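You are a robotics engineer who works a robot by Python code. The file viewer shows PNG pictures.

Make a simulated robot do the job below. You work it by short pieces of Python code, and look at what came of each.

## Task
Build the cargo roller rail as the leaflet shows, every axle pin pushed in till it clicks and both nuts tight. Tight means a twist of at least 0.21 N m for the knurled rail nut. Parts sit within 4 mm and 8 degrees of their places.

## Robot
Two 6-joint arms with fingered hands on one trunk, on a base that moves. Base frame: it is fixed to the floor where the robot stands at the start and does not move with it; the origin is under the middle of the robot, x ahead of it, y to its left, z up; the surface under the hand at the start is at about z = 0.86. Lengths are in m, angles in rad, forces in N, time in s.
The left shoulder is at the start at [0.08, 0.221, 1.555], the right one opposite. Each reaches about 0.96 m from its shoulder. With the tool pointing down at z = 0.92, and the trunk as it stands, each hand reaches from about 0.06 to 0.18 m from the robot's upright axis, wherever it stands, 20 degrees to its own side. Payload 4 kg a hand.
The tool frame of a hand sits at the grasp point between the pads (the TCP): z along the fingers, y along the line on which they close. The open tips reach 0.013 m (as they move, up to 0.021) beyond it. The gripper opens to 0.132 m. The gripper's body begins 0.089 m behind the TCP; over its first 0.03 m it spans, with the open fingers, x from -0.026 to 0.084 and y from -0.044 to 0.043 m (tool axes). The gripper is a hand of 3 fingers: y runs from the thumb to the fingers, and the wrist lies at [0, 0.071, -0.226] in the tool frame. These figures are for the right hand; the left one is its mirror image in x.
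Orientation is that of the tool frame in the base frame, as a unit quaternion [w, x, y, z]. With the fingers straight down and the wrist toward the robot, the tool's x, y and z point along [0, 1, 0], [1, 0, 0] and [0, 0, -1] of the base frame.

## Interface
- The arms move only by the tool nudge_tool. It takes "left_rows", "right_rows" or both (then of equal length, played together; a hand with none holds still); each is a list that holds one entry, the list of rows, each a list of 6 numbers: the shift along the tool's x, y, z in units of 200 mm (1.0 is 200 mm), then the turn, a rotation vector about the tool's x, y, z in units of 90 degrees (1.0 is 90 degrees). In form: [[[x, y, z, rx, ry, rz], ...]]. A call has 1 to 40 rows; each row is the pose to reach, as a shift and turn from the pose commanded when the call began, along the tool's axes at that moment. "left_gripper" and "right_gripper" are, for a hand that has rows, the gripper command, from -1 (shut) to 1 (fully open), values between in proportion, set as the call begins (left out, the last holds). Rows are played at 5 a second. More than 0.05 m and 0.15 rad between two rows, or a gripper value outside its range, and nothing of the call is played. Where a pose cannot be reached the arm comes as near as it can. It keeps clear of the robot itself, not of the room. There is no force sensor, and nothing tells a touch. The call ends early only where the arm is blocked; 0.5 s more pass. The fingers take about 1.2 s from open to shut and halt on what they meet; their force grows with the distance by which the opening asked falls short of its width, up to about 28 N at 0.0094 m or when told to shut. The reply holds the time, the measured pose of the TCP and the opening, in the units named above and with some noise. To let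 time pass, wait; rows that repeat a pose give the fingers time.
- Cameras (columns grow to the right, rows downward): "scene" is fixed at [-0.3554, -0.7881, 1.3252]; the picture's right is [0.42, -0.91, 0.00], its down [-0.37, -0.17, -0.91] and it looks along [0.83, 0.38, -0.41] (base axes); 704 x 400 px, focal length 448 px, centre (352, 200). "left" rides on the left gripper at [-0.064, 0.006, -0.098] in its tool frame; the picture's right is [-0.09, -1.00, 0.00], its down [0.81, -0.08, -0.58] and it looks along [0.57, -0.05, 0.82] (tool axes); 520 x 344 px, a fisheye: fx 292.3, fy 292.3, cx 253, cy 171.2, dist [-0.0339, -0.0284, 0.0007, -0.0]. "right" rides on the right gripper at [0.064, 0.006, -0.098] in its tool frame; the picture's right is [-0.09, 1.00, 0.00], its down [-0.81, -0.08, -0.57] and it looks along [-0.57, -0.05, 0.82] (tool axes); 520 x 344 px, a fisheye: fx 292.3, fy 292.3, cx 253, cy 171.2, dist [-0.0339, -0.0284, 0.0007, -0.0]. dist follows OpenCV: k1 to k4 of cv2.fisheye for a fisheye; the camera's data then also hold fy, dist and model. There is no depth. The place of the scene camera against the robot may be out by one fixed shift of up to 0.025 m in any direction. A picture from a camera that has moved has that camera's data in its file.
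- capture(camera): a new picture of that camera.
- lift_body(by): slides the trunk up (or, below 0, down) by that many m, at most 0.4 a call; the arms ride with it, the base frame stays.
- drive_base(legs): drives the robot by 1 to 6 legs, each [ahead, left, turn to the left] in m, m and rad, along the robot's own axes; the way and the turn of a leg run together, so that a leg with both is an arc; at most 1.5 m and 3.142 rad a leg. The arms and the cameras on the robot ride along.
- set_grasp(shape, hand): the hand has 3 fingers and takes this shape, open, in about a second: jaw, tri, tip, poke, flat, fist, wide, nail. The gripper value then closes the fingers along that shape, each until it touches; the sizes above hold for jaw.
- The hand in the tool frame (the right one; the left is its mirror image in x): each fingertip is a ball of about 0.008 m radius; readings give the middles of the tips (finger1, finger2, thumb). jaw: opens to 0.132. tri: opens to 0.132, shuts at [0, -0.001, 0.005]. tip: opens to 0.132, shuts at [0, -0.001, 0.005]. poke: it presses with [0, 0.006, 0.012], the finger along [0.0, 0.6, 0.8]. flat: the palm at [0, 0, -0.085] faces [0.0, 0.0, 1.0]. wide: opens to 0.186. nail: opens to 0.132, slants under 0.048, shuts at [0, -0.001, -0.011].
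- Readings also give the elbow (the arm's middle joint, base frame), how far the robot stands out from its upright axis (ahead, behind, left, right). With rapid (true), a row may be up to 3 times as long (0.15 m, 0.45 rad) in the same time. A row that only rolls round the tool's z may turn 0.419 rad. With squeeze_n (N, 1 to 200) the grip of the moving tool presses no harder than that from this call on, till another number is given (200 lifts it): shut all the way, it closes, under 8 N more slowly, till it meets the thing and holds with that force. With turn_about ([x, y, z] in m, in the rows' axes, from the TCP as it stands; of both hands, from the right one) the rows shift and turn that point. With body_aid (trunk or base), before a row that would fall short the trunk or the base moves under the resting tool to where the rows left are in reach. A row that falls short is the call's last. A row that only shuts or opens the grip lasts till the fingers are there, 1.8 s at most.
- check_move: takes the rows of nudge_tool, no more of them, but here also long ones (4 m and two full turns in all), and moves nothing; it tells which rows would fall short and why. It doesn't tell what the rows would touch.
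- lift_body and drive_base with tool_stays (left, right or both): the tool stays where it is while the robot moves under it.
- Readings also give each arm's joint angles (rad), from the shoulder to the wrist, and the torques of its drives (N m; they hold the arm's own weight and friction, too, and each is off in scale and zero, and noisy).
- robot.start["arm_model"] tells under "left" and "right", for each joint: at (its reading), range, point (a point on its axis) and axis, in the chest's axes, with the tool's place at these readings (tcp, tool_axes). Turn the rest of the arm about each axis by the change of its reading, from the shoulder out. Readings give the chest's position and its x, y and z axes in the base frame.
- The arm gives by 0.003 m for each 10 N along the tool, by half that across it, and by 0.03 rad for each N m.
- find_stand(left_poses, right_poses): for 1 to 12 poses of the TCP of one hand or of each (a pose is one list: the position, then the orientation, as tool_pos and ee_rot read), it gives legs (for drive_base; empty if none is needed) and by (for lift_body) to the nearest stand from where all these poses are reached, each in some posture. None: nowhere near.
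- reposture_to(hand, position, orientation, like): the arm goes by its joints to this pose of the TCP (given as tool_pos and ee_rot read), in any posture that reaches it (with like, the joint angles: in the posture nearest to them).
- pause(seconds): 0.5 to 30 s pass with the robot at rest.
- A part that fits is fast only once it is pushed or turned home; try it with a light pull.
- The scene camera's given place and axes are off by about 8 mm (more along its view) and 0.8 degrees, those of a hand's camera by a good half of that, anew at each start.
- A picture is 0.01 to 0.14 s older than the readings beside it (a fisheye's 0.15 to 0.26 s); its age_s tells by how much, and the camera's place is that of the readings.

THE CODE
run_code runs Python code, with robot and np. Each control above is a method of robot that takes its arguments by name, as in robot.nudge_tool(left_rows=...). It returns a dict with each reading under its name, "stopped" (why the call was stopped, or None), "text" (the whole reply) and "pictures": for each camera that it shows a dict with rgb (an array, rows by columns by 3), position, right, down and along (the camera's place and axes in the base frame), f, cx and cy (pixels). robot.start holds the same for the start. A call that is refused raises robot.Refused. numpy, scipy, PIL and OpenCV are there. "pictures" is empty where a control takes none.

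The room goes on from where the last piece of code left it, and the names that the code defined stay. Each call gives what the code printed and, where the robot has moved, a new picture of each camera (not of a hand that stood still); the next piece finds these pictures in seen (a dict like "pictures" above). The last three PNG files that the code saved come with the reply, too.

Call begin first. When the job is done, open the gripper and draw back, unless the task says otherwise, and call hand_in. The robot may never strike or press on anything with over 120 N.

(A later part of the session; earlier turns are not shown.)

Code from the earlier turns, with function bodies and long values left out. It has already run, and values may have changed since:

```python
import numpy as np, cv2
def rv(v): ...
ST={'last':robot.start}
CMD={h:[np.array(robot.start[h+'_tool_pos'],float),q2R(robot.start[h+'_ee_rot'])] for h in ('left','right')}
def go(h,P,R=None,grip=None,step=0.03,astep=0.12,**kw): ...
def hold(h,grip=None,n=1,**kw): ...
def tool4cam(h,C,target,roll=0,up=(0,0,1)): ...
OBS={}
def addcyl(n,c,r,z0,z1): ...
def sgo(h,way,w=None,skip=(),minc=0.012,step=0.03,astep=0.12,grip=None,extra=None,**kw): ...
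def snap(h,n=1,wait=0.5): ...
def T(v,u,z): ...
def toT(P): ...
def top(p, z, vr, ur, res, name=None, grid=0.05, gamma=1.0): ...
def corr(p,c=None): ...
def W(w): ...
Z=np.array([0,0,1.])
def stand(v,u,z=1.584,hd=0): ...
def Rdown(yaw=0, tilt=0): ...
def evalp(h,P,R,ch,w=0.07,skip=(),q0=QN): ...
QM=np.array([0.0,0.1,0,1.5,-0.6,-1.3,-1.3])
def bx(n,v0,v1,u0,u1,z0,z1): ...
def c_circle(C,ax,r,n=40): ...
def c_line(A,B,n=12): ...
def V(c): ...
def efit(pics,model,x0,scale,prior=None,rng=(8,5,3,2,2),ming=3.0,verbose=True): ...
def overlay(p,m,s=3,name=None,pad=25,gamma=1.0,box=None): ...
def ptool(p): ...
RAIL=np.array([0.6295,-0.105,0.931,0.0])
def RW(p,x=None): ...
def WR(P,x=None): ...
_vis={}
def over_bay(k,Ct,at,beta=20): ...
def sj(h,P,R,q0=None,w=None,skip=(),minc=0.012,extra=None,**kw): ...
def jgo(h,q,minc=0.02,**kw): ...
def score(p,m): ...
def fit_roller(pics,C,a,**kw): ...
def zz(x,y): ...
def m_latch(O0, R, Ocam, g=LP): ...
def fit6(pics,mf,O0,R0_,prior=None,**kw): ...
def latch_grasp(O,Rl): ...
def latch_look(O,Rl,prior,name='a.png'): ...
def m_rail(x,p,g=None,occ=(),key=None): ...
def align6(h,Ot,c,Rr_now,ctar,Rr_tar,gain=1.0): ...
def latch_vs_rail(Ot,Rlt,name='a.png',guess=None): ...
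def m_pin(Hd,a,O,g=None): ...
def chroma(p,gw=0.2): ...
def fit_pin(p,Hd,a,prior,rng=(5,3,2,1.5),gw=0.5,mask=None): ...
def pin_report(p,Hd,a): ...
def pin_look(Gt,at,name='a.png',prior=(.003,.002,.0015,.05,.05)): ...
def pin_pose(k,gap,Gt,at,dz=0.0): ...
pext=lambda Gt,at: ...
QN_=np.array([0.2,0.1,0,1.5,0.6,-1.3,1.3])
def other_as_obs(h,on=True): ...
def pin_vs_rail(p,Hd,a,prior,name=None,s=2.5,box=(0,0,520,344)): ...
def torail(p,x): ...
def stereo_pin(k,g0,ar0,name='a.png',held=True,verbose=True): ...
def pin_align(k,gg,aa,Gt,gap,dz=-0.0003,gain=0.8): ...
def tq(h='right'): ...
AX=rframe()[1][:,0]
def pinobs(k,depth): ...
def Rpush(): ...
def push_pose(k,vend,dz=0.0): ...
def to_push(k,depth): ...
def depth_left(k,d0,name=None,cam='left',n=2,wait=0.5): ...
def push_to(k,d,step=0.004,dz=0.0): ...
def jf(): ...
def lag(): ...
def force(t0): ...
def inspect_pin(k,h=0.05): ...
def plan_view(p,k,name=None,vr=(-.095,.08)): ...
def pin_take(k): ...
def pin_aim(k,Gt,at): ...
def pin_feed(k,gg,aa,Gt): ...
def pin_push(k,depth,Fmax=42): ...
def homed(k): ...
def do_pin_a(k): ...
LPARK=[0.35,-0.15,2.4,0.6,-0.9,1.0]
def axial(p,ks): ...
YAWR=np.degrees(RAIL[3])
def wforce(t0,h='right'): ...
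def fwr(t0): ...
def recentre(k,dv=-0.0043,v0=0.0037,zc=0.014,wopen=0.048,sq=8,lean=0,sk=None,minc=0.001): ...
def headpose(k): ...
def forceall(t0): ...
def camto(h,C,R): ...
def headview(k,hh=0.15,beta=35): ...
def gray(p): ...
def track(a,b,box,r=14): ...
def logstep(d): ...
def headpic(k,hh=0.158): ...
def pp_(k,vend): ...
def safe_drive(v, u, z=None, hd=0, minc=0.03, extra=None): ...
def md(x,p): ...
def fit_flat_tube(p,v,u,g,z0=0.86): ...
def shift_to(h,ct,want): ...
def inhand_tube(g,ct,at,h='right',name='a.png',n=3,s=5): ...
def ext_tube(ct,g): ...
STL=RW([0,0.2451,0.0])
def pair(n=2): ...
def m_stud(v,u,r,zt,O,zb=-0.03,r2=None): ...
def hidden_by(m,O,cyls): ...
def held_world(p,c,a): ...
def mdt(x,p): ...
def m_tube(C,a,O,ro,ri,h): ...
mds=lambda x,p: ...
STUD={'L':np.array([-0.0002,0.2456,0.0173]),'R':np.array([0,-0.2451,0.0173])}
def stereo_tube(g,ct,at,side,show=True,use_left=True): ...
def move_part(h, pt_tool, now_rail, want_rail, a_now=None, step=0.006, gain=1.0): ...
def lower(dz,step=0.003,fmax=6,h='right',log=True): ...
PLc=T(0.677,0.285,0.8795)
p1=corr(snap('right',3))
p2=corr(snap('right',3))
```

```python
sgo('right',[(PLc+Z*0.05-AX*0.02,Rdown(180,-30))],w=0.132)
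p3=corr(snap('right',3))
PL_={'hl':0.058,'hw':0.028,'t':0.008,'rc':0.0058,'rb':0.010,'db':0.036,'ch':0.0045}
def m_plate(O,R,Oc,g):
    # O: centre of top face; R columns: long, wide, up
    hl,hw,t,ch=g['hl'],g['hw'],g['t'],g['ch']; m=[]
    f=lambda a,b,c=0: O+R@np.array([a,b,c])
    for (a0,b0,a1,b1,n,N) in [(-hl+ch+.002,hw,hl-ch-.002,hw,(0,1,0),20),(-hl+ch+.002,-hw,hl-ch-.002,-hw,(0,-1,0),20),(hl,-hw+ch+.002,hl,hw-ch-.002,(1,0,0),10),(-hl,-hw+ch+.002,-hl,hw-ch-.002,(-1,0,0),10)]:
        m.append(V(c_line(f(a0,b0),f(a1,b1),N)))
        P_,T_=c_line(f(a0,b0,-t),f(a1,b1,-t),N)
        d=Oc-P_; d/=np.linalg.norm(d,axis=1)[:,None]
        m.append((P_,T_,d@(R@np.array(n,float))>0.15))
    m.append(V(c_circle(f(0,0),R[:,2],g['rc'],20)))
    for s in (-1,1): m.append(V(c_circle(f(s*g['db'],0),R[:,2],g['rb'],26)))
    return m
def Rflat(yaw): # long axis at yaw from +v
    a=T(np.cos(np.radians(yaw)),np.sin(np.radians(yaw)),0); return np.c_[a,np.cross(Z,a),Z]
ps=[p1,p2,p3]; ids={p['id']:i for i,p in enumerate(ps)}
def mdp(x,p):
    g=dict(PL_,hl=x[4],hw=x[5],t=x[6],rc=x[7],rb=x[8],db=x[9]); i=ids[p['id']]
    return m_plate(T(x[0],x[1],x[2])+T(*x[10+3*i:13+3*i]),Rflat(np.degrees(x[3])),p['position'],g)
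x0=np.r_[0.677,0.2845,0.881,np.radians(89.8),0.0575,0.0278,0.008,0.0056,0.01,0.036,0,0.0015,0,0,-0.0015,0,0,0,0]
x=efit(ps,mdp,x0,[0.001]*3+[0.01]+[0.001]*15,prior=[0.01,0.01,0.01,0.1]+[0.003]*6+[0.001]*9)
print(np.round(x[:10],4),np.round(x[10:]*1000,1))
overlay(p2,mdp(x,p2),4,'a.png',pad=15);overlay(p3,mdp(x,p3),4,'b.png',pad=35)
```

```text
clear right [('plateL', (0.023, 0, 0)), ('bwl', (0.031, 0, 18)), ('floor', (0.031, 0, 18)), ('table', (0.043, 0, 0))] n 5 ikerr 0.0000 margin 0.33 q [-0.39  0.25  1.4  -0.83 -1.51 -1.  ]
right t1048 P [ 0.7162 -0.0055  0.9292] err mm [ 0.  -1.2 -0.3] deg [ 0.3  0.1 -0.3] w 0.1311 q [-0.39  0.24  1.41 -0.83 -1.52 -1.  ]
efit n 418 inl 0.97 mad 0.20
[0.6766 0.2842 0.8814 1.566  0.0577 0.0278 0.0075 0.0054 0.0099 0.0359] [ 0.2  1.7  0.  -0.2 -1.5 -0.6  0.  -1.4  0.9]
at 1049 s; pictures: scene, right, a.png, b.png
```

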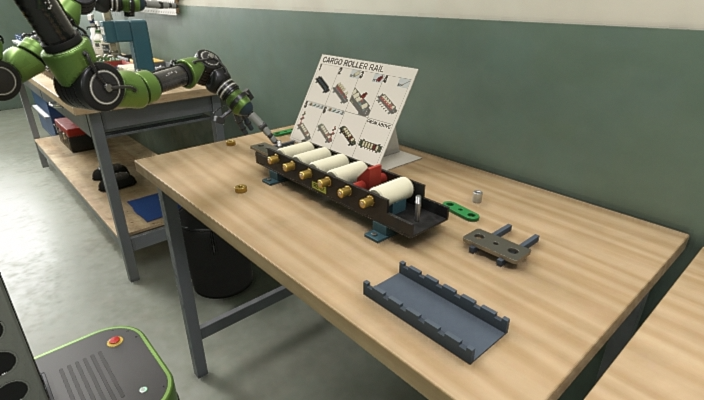

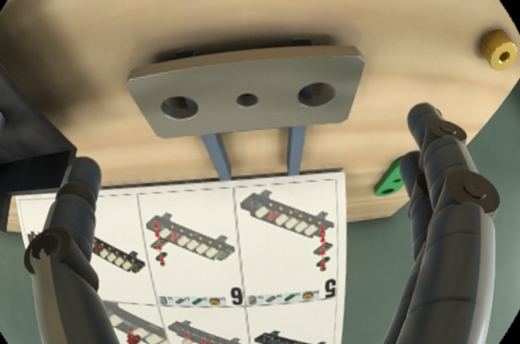

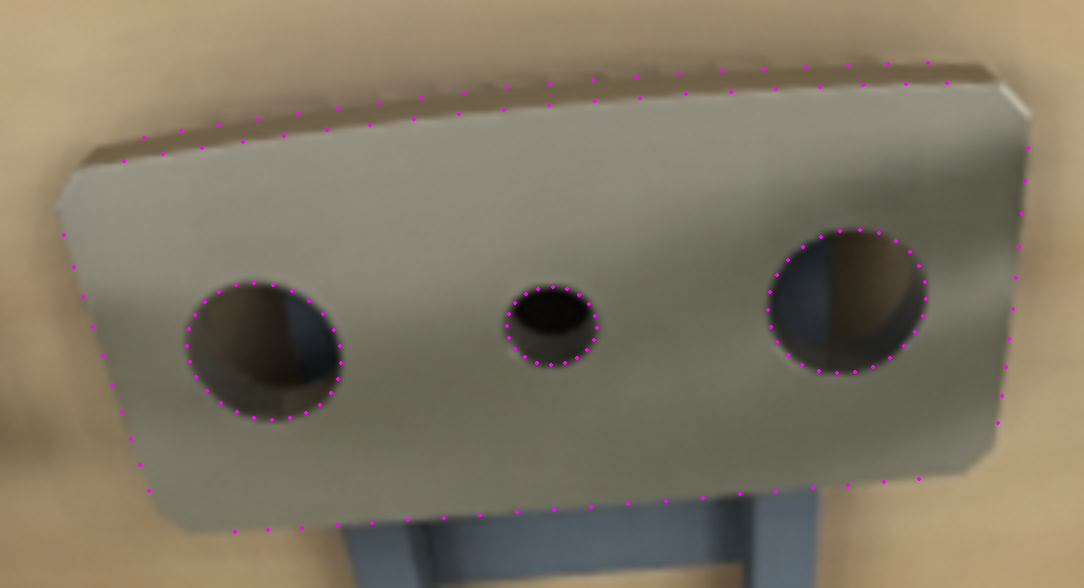

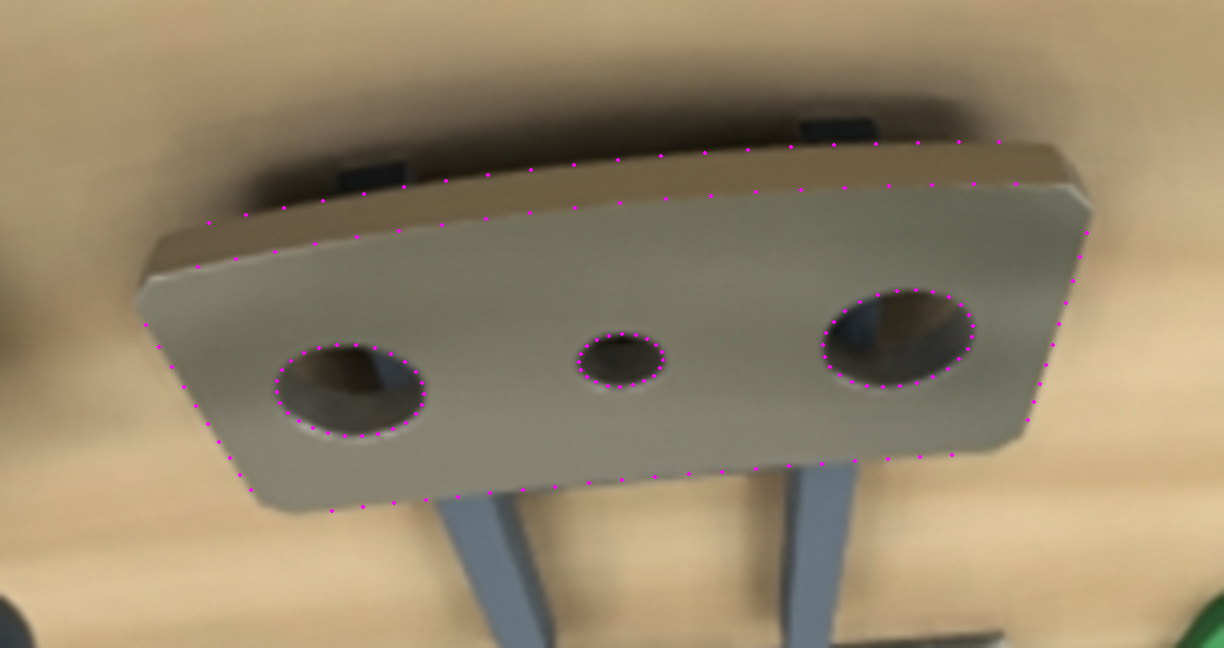

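```python
PL_.update(hl=0.058,hw=0.028,t=0.0077,rc=0.0055,rb=0.010,db=0.036)
def flat_in_tool(p,mf,O,yaw,prior=(0.004,0.004,0.002,0.05)):
    md=lambda x,p: mf(x[:3],Rflat(np.degrees(x[3])),p['position'])
    x=efit([p],md,np.r_[O,np.radians(yaw)],[0.001]*3+[0.01],prior=list(prior))
    Pt,Rt_=ptool(p); Rp=Rflat(np.degrees(x[3]))
    return x[:3],np.degrees(x[3]),Rt_.T@(x[:3]-Pt),Rt_.T@Rp,md(x,p)
mfP=lambda O,R,Oc: m_plate(O,R,Oc,PL_)
O=T(0.6766,0.2838,0.8805); yawp=89.7
R=Rdown(yawp+90)
sgo('right',[(O+Z*0.016,R)],w=0.132,minc=0.004,skip=('plateL',))
p=corr(snap('right',3))
O,yawp,ot,Rpt,m=flat_in_tool(p,mfP,O,yawp); print(toT(O),yawp,ot,np.round(Rpt,3))
Pg=shift_to('right',ot,[0,-0.0005,0.0045-0.004])
R=rv(Z*np.arcsin(Rpt[0,0]*np.sign(Rpt[1,0])))@R if False else Rdown(yawp+90)
sgo('right',[(np.r_[Pg[:2],CMD['right'][0][2]],R),(Pg,R)],w=0.132,minc=0.003,step=0.006,skip=('plateL',))
p=corr(snap('right',3))
O,yawp,ot,Rpt,m=flat_in_tool(p,mfP,O,yawp); print(toT(O),yawp,ot,np.round(Rpt,3))
overlay(p,m,3,'a.png',pad=60)
```

```text
clear right [('table', (0.023, 4, 18)), ('floor', (0.026, 3, 18)), ('bwl', (0.027, 4, 18)), ('spL', (0.057, 0, 18))] n 5 ikerr 0.0000 margin 0.38 q [-0.3   0.7   0.66 -0.66 -1.6  -1.21]
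right t1050 P [ 0.7337 -0.0156  0.8946] err mm [ 0.1 -2.2 -1.9] deg [0.1 0.1 0.1] w 0.1311 q [-0.3   0.67  0.71 -0.66 -1.62 -1.22]
efit n 151 inl 0.99 mad 0.18
[0.6792 0.2842 0.8815] 89.62606442888892 [0.0001 0.002  0.0142] [[-0.001  1.     0.001]
 [ 1.     0.001 -0.001]
 [-0.001  0.001 -1.   ]]
clear right [('table', (0.009, 3, 18)), ('bwl', (0.029, 0, 18)), ('floor', (0.029, 3, 18)), ('spL', (0.065, 0, 18))] n 4 ikerr 0.0000 margin 0.40 q [-0.31  0.73  0.56 -0.66 -1.55 -1.16]
right t1052 P [ 0.7359 -0.0127  0.8809] err mm [ 1.3 -1.7 -1.9] deg [0.1 0.1 0.2] w 0.1311 q [-0.31  0.71  0.61 -0.66 -1.57 -1.18]
efit n 139 inl 0.96 mad 0.18
[0.6787 0.2843 0.8815] 89.80965635723523 [ 0.0004 -0.0009  0.0002] [[-0.     1.     0.001]
 [ 1.     0.    -0.002]
 [-0.002  0.001 -1.   ]]
at 1053 s; pictures: scene, right, a.png
```

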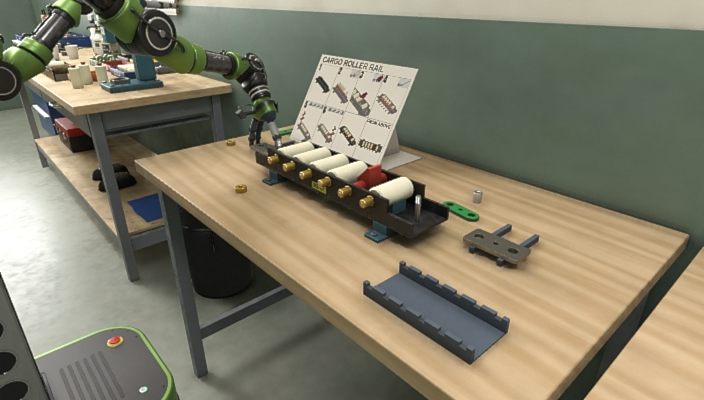

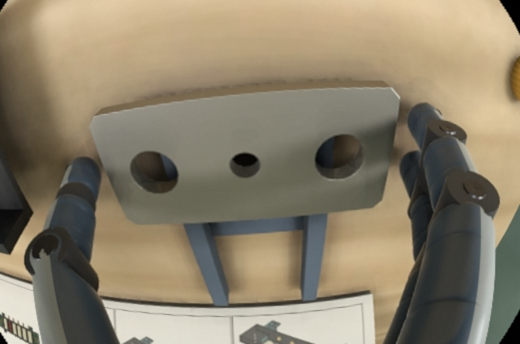

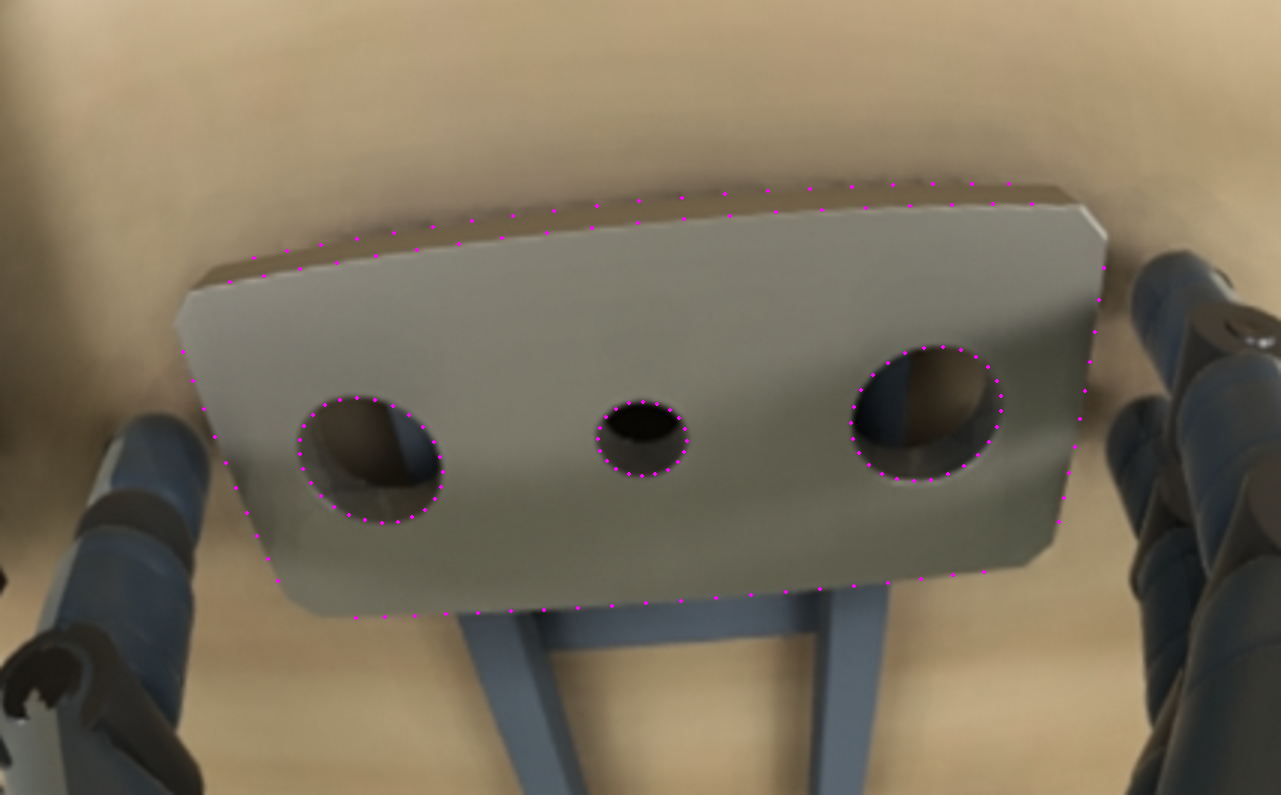

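```python
t0=tq()
hold('right',-1,5,squeeze_n=24,quiet=True)
print(ST['last']['right_grip_width'],ST['last']['right_fingertips'],forceall(t0))
go('right',CMD['right'][0]+Z*0.012,step=0.004,quiet=True)
def inhand_flat(mf,ot,Rpt,h='right',name='a.png',n=2,s=3):
    p=corr(snap(h,n)); Pt,Rt_=ptool(p)
    res=fit6([p],mf,Pt+Rt_@ot,Rt_@Rpt,prior=(0.003,0.003,0.003,0.08,0.08,0.08))
    O1,R1=res[0],res[1]
    ot,Rpt=Rt_.T@(O1-Pt),Rt_.T@R1
    print('in tool',np.round(ot*1000,1),'up',np.round(np.degrees(Rpt[:2,2]),1),'long x %.1f'%np.degrees(Rpt[0,0]),'w',ST['last'][h+'_grip_width'],'pic',p['id'])
    overlay(p,mf(O1,R1,p['position']),s,name,pad=50)
    return ot,Rpt
ot,Rpt=inhand_flat(mfP,ot,Rpt)
print(forceall(t0),ST['last']['right_fingertips'])
```

```text
0.1102 [[0.0122, 0.0635, 0.0047], [-0.0118, 0.0637, 0.0053], [0.0, -0.0623, 0.004]] [ 0.5 -0.2  0.3]
efit n 135 inl 0.94 mad 0.20
in tool [0.3 1.1 0.3] up [0.2 0.1] long x -0.1 w 0.1106 pic 230
[0.6 0.  0.9] [[0.0122, 0.0635, 0.0047], [-0.0118, 0.0637, 0.0053], [0.0, -0.0623, 0.004]]
at 1057 s; pictures: scene, right, a.png
```

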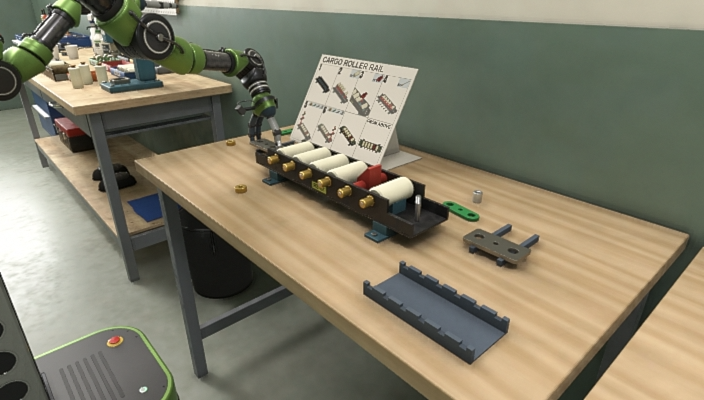

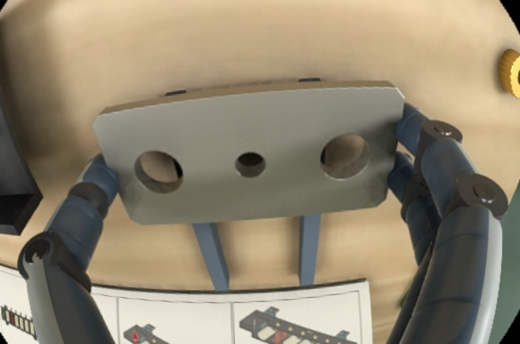

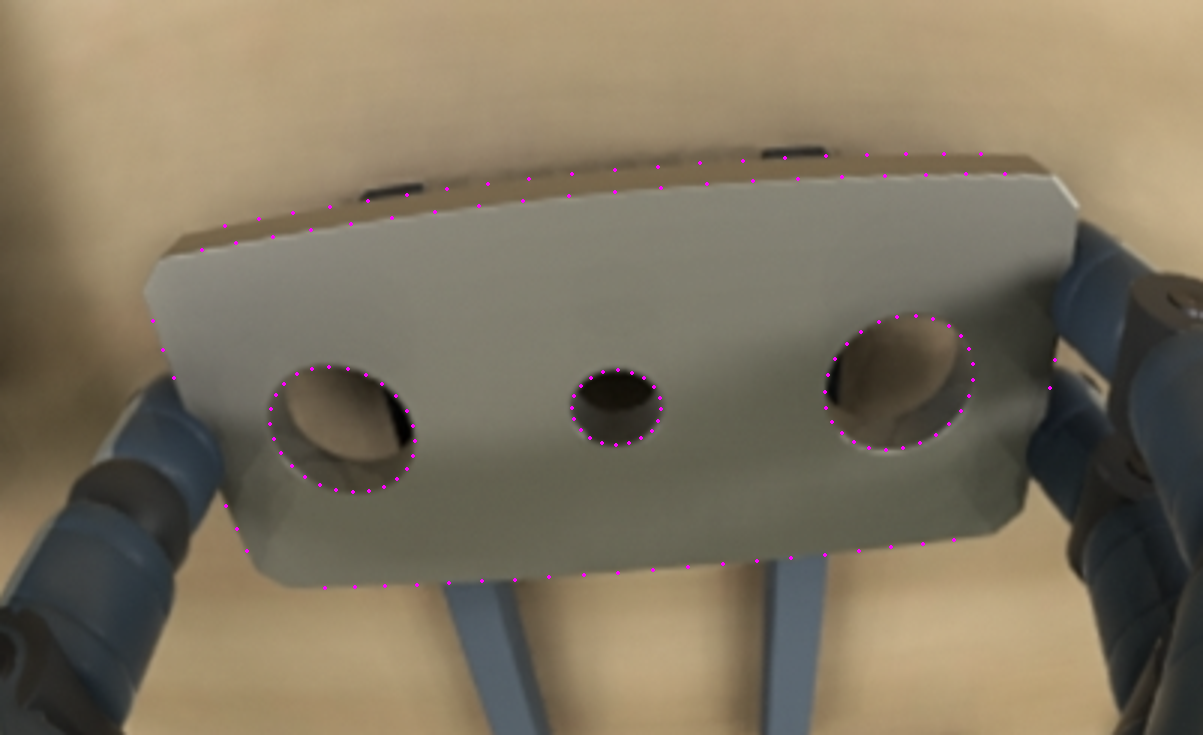

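```python
def ext_flat(ot,Rpt,g):
    pts=[]
    for a_ in np.linspace(-g['hl']+0.005,g['hl']-0.005,7):
        for b_ in np.linspace(-g['hw']+0.005,g['hw']-0.005,4):
            pts.append(np.r_[ot+Rpt@np.array([a_,b_,-g['t']/2]),0.005])
    return np.array(pts)
EX=ext_flat(ot,Rpt,PL_)
bx('plateL',0.64,0.79,0.25,0.32,0.86,0.875)
P,R=CMD['right']
sgo('right',[(P+Z*0.07,R),(P+Z*0.105+T(0,-0.02,0),Rdown(215))],w=0.112,extra=EX,step=0.02,minc=0.004)
safe_drive(0.0,0.14,1.5,extra=EX,minc=0.02)
R=Rdown(270+YAWR)
sgo('right',[(STL+Z*0.065+T(0,-0.03,0),Rdown(240)),(STL+Z*0.05,R)],w=0.112,extra=EX,step=0.02)
other_as_obs('right',True)
PL,RL_=tool4cam('left',RW([-0.18,0.42,0.08]),STL+Z*0.01,45,up=Z)
sj('left',PL,RL_,q0=QN_,w=0.132,minc=0.02)
other_as_obs('right',False)
ot,Rpt=inhand_flat(mfP,ot,Rpt)
```

```text
clear right [('plateL', (0.028, 0, 54)), ('table', (0.039, 0, 18)), ('bwl', (0.039, 0, 18)), ('floor', (0.04, 0, 18))] n 10 ikerr 0.0000 margin 0.21 q [-0.27  0.48  1.34 -0.65 -1.55 -1.99]
right t1059 P [ 0.7279 -0.0312  0.9985] err mm [ 1.4 -1.9 -1.3] deg [-0.3  0.2 -0.1] w 0.1106 q [-0.28  0.48  1.35 -0.66 -1.56 -1.99]
drive clearance 0.029
base [ 0.     0.138 -0.264  1.496] R [0.6512 0.0076 1.0065] L [0.565  0.5148 1.2931]
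clear right [('studL', (0.021, 10, 48)), ('fw', (0.026, 10, 62)), ('bw', (0.026, 10, 38)), ('R0', (0.03, 7, 38))] n 11 ikerr 0.0000 margin 0.33 q [-0.44  0.42  1.38 -0.3  -1.16 -2.67]
right t1066 P [ 0.6329 -0.1258  0.9841] err mm [-1.1  0.1  1.6] deg [-0.2 -0.1  0.1] w 0.1106 q [-0.44  0.4   1.41 -0.3  -1.18 -2.67]
clear left [('table', (0.056, 17, 24)), ('fwl', (0.056, 14, 18)), ('floor', (0.064, 14, 18)), ('oh5', (0.078, 15, 18))] n 18 ikerr 0.0000 margin 0.23 q [ 0.26  0.18  1.09  1.12 -1.78 -1.22]
left t1070 P [0.5782 0.0029 0.9854] err mm [-0.5  2.1  1.4] deg [-0.2  0.1  0. ] w 0.132 q [ 0.27  0.16  1.12  1.13 -1.79 -1.22]
efit n 137 inl 0.92 mad 0.32
in tool [0.3 1.  0.2] up [-0.2 -0.2] long x 0.1 w 0.1106 pic 231
at 1070 s; pictures: scene, right, left, a.png
```

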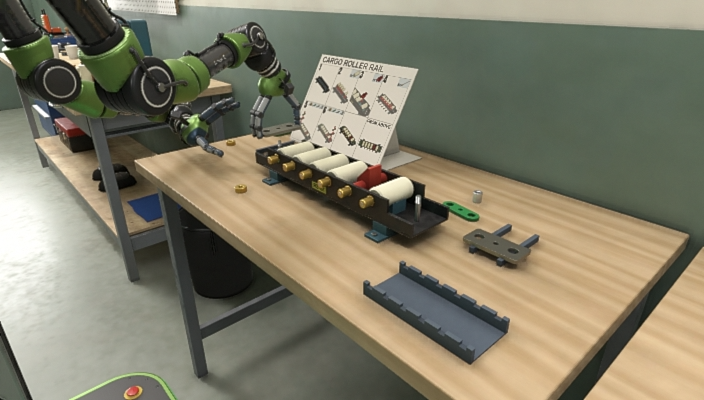

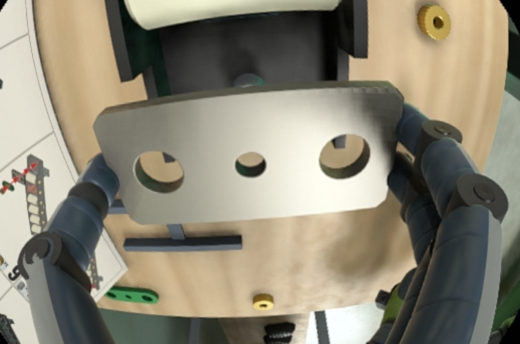

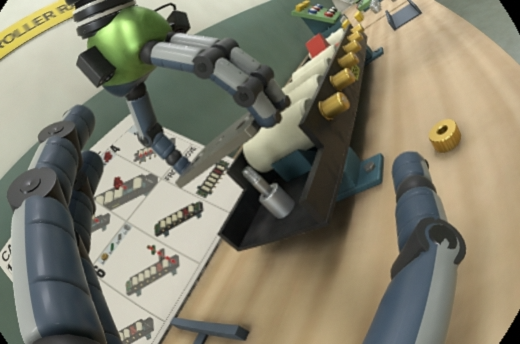

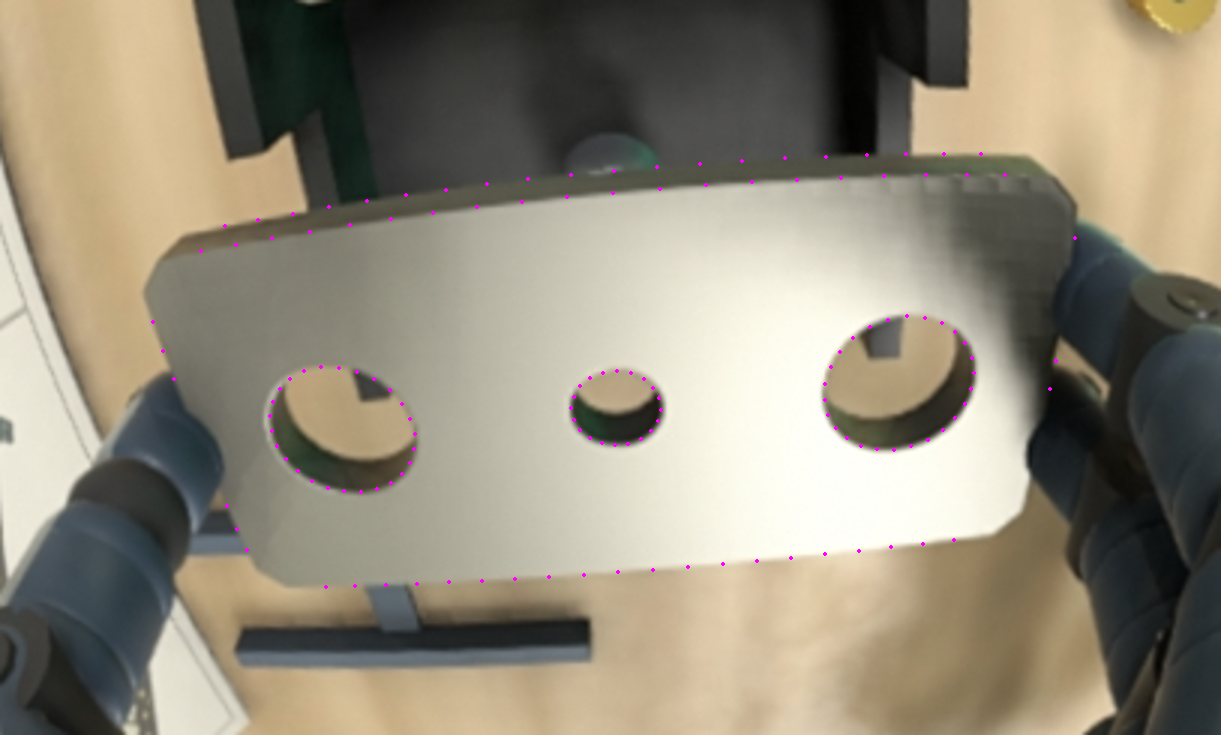

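```python
def box_hides(P,Oc,O,R,half):
    # box centred at O with axes R
    a=(P-O)@R; d=(Oc-P)@R
    with np.errstate(divide='ignore',invalid='ignore'):
        t1=(-half-a)/d; t2=(half-a)/d
    lo=np.minimum(t1,t2).max(1); hi=np.maximum(t1,t2).min(1)
    return (hi>lo)&(hi>0.01)&(lo<1)
def fit_rail2(p,boxes=(),show=None,s=3,verbose=True):
    _vis.clear()
    def md(x,p):
        m=m_rail(x,p); out=[]
        for P,Tt,vis in m:
            vis=np.array(vis).copy()
            for b in boxes: vis&=~box_hides(P,p['position'],*b)
            out.append((P,Tt,vis))
        return out
    x=efit([p],md,RAIL,(0.001,0.001,0.001,0.003),prior=(0.003,0.003,0.003,0.003),rng=(5,3,2,1.5),verbose=verbose)
    if verbose: print('rail seen - model',np.round((x-np.array(RAIL))*1000,1))
    if show: overlay(p,md(x,p),s,show,gamma=0.7)
    return x
PLACED=[]   # boxes of parts already laid
def stereo_flat(mf,g,ot,Rpt,side,use_left=True,show=True,h='right'):
    o='left' if h=='right' else 'right'
    pr=corr(snap(h,2)); ps=[pr]
    if use_left: ps.append(corr(snap(o,2)))
    Pt,Rt_=ptool(pr); Ow,Rw=Pt+Rt_@ot,Rt_@Rpt
    box=(Ow-Rw[:,2]*g['t']/2,Rw,np.array([g['hl'],g['hw'],g['t']/2])+0.0025)
    pp=[torail(p,fit_rail2(p,[box]+PLACED)) for p in ps]
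    off=pp[0]['position']-pr['position']
    res=[]
    for sel in ([pp[:1],pp] if use_left else [pp]):
        r_=fit6(sel,mf,Ow+off,Rw,prior=(0.002,0.002,0.002,0.03,0.03,0.03),rng=(4,3,2,1.5),verbose=False); O1,R1=r_[0],r_[1]
        s=STUD[side]; Rr_=np.c_[AX,np.cross(Z,AX),Z].T@R1
        bot=WR(O1-R1[:,2]*g['t'])
        yaw=np.degrees(np.arctan(Rr_[1,0]/Rr_[0,0]))
        print(len(sel),'cam: bottom-stud',np.round((bot-s)*1000,1),'tilt',np.round(np.degrees(Rr_[:2,2]),1),'yaw %.1f'%yaw)
    ot,Rpt=Rt_.T@(O1-off-Pt),Rt_.T@R1
    if show:
        for p,nm in zip(pp,'ab'):
            st_=[(P,Tt,vis&~box_hides(P,p['position'],O1-R1[:,2]*g['t']/2,R1,np.array([g['hl'],g['hw'],g['t']/2]))|(p is pp[0])) for P,Tt,vis in m_stud(s[0],s[1],0.005,s[2],p['position'],zb=-0.002)]
            overlay(p,mf(O1,R1,p['position'])+st_,4 if p is pp[0] else 6,nm+'.png',pad=20,gamma=0.8)
    return bot,R1,yaw,ot,Rpt
def move_flat(h,g,ot,Rpt,bot,R1,yaw,want,step=0.006):
    P,R=CMD[h]; bt=ot-Rpt[:,2]*g['t']; X=P+R@bt
    R=rv(-Z*np.radians(yaw))@rv(np.cross(R1[:,2],Z))@R
    X=X+RW(want)-RW(bot)
    go(h,X-R@bt,R,step=step,quiet=True)
bot,R1,yaw,ot,Rpt=stereo_flat(mfP,PL_,ot,Rpt,'L',show=False)
move_flat('right',PL_,ot,Rpt,bot,R1,yaw,STUD['L']+[0,0,0.003])
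bot,R1,yaw,ot,Rpt=stereo_flat(mfP,PL_,ot,Rpt,'L')
```

```text
efit n 33 inl 0.94 mad 0.22
rail seen - model [ 1.1  0.5 -0.2  0.1]
efit n 215 inl 0.77 mad 0.43
rail seen - model [-2.6  5.8  0.3 -2.4]
1 cam: bottom-stud [-1.3 -1.  27. ] tilt [-0.2  0.3] yaw 0.0
2 cam: bottom-stud [-1.1 -0.6 26.3] tilt [-0.6 -0.2] yaw -0.2
efit n 30 inl 0.97 mad 0.16
rail seen - model [ 0.6 -0.5 -0.2 -0.6]
efit n 200 inl 0.81 mad 0.38
rail seen - model [-2.7  5.9  0.3 -2.6]
1 cam: bottom-stud [-0.1 -0.5  3.8] tilt [0.6 0.5] yaw 0.0
2 cam: bottom-stud [-0.2 -0.5  3.8] tilt [0.3 0.3] yaw -0.1
at 1074 s; pictures: scene, right, a.png, b.png
```

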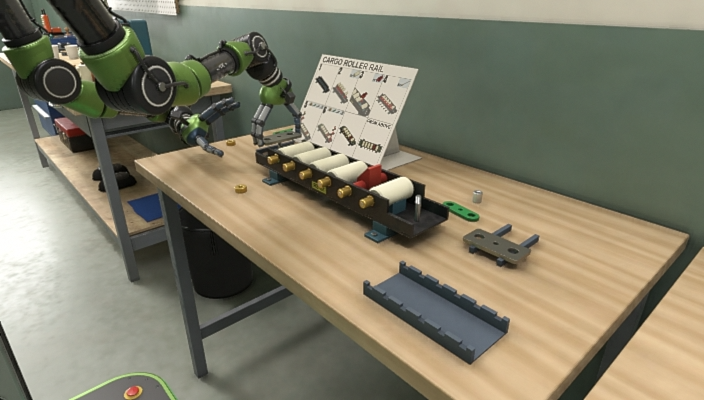

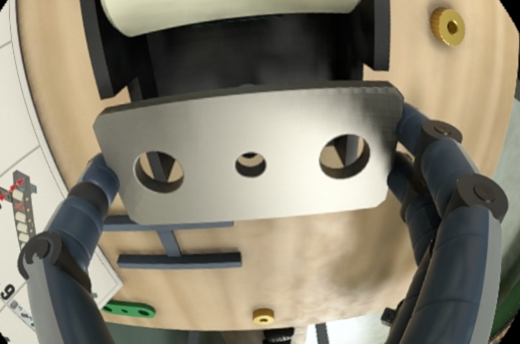

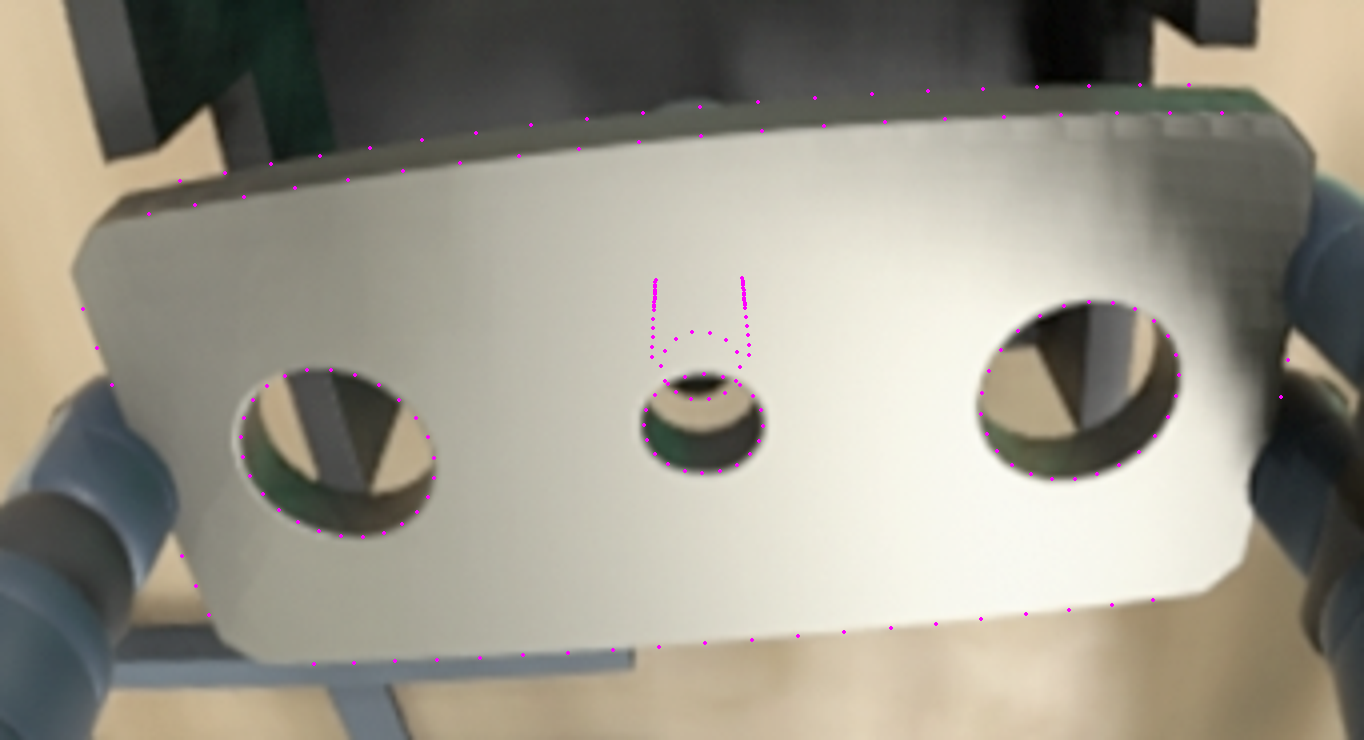

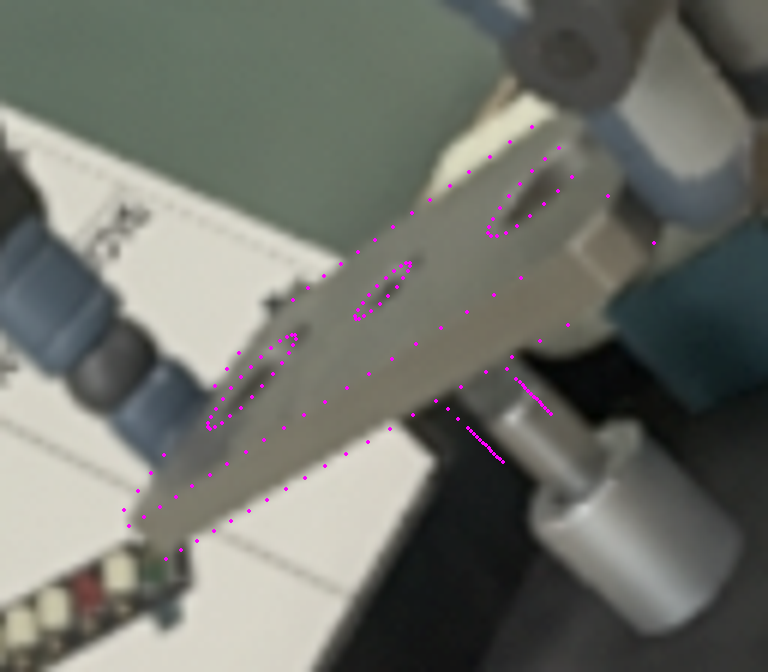

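```python
go('right',CMD['right'][0]+AX*0.0005+T(0,0.0001,0),quiet=True)
ok=lower(0.010,step=0.002,fmax=4)
bot,R1,yaw,ot2,Rpt2=stereo_flat(mfP,PL_,ot,Rpt,'L',use_left=False)
print(ot,ot2)
```

```text
2.0 [ 0.3  0.6 -1.5] [ 2.1 -1.1 -0.8]
4.0 [-0.7  0.7 -0.9] [ 1.2  0.2 -1.3]
6.0 [ 0.3  0.3 -1.8] [-0.   0.4 -1.2]
8.0 [-0.1  0.4 -0.9] [ 3.1 -0.5 -2. ]
10.0 [ 0.7  0.1 -1.4] [ 1.8 -0.1 -1.7]
efit n 23 inl 0.96 mad 0.23
rail seen - model [ 0.5 -0.9  0.3  0.6]
1 cam: bottom-stud [ 0.2 -0.2 -6.7] tilt [0.4 0.3] yaw 0.0
[0.0003 0.0012 0.0002] [0.0003 0.0011 0.0002]
at 1077 s; pictures: scene, right, a.png
```

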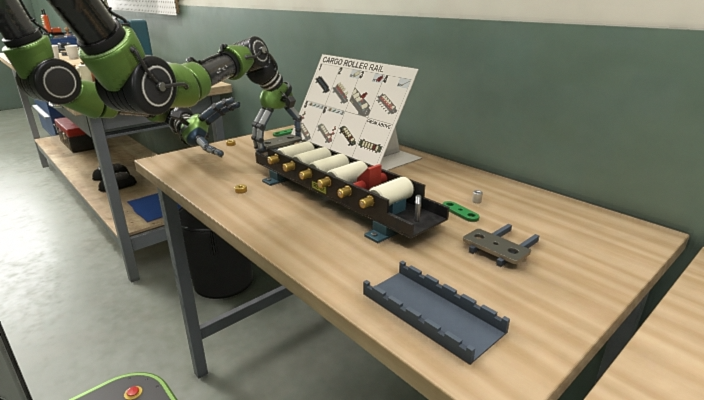

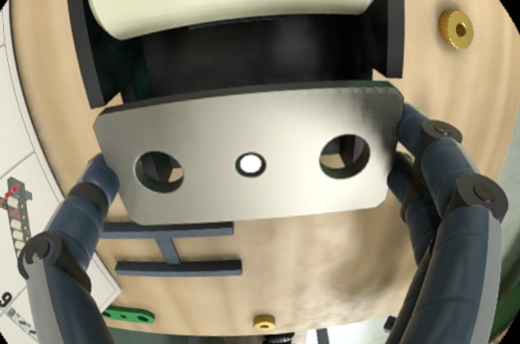

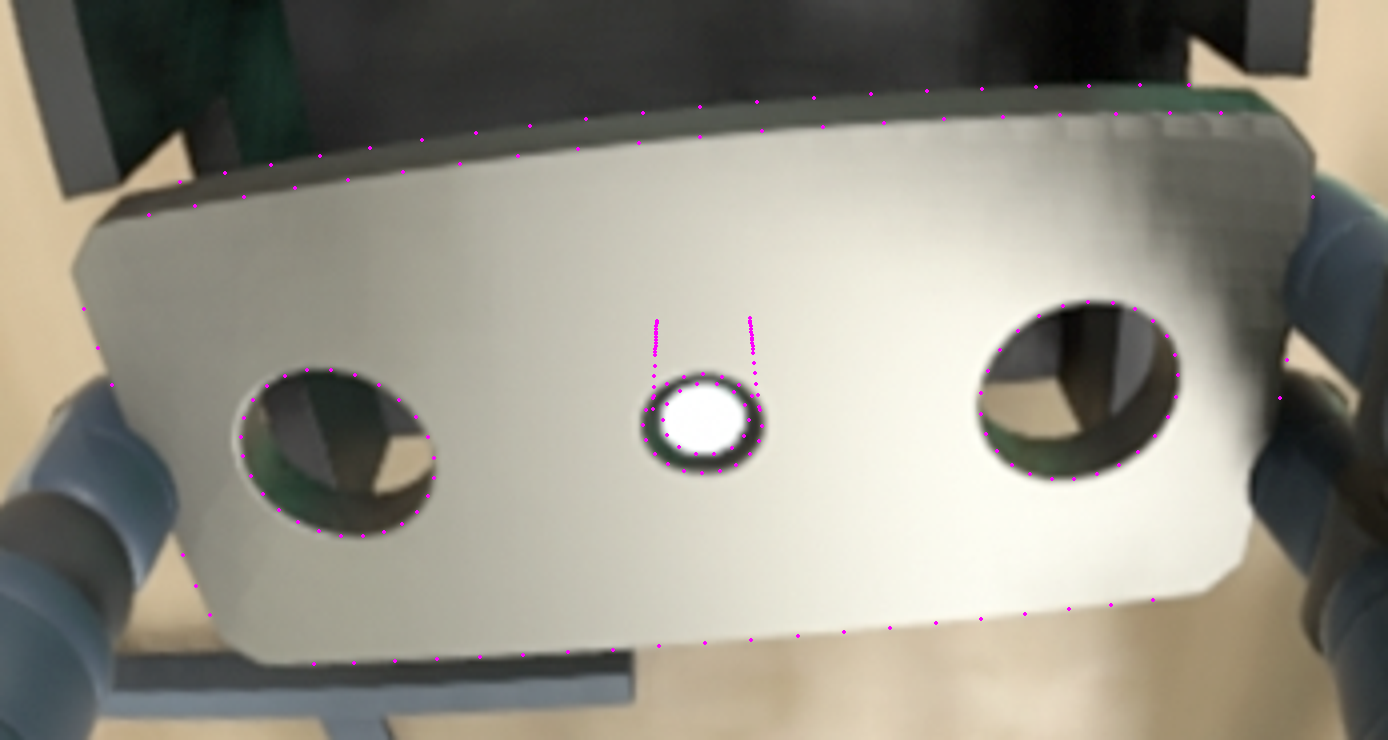

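```python
ok=lower(0.020,step=0.005,fmax=4)
if ok: ok=lower(0.006,step=0.001,fmax=3.0)
bot,R1,yaw,ot2,Rpt2=stereo_flat(mfP,PL_,ot,Rpt,'L',use_left=True)
print(bot,ot,ot2)
```

```text
5.0 [ 0.7  0.8 -0.7] [ 2.1 -1.2 -1.6]
10.0 [ 1.4  0.7 -2.6] [ 0.7 -0.9 -1.1]
15.0 [ 0.7  0.5 -0.5] [ 1.3  0.2 -1.8]
20.0 [ 1.8  0.7 -2.9] [-0.1  0.9 -1.2]
1.0 [-0.9 -0.2  2.3] [ 0.3  0.4 -0.1]
2.0 [-1.  -0.1  1. ] [ 0.1  0.5 -1.2]
3.0 [-0.9 -0.3  2.2] [ 1.3 -0.2 -2.1]
4.0 [ 0.1 -0.5 -2.1] [ 1.3  0.  -2.7]
5.0 [ 1.1 -0.1 -3.2] [ 0.7 -0.6 -2.3]
force!
efit n 31 inl 0.90 mad 0.22
rail seen - model [ 0.6 -0.1 -0.6  0.2]
efit n 185 inl 0.79 mad 0.35
rail seen - model [-1.3  1.4 -0.5 -6. ]
1 cam: bottom-stud [  0.2  -0.1 -29.6] tilt [ 0.1 -0.2] yaw -0.0
2 cam: bottom-stud [  0.2  -0.  -29.7] tilt [-0.  -0.1] yaw -0.1
[-0.      0.2453 -0.0124] [0.0003 0.0012 0.0002] [0.0003 0.0013 0.0001]
at 1084 s; pictures: scene, right, a.png, b.png
```

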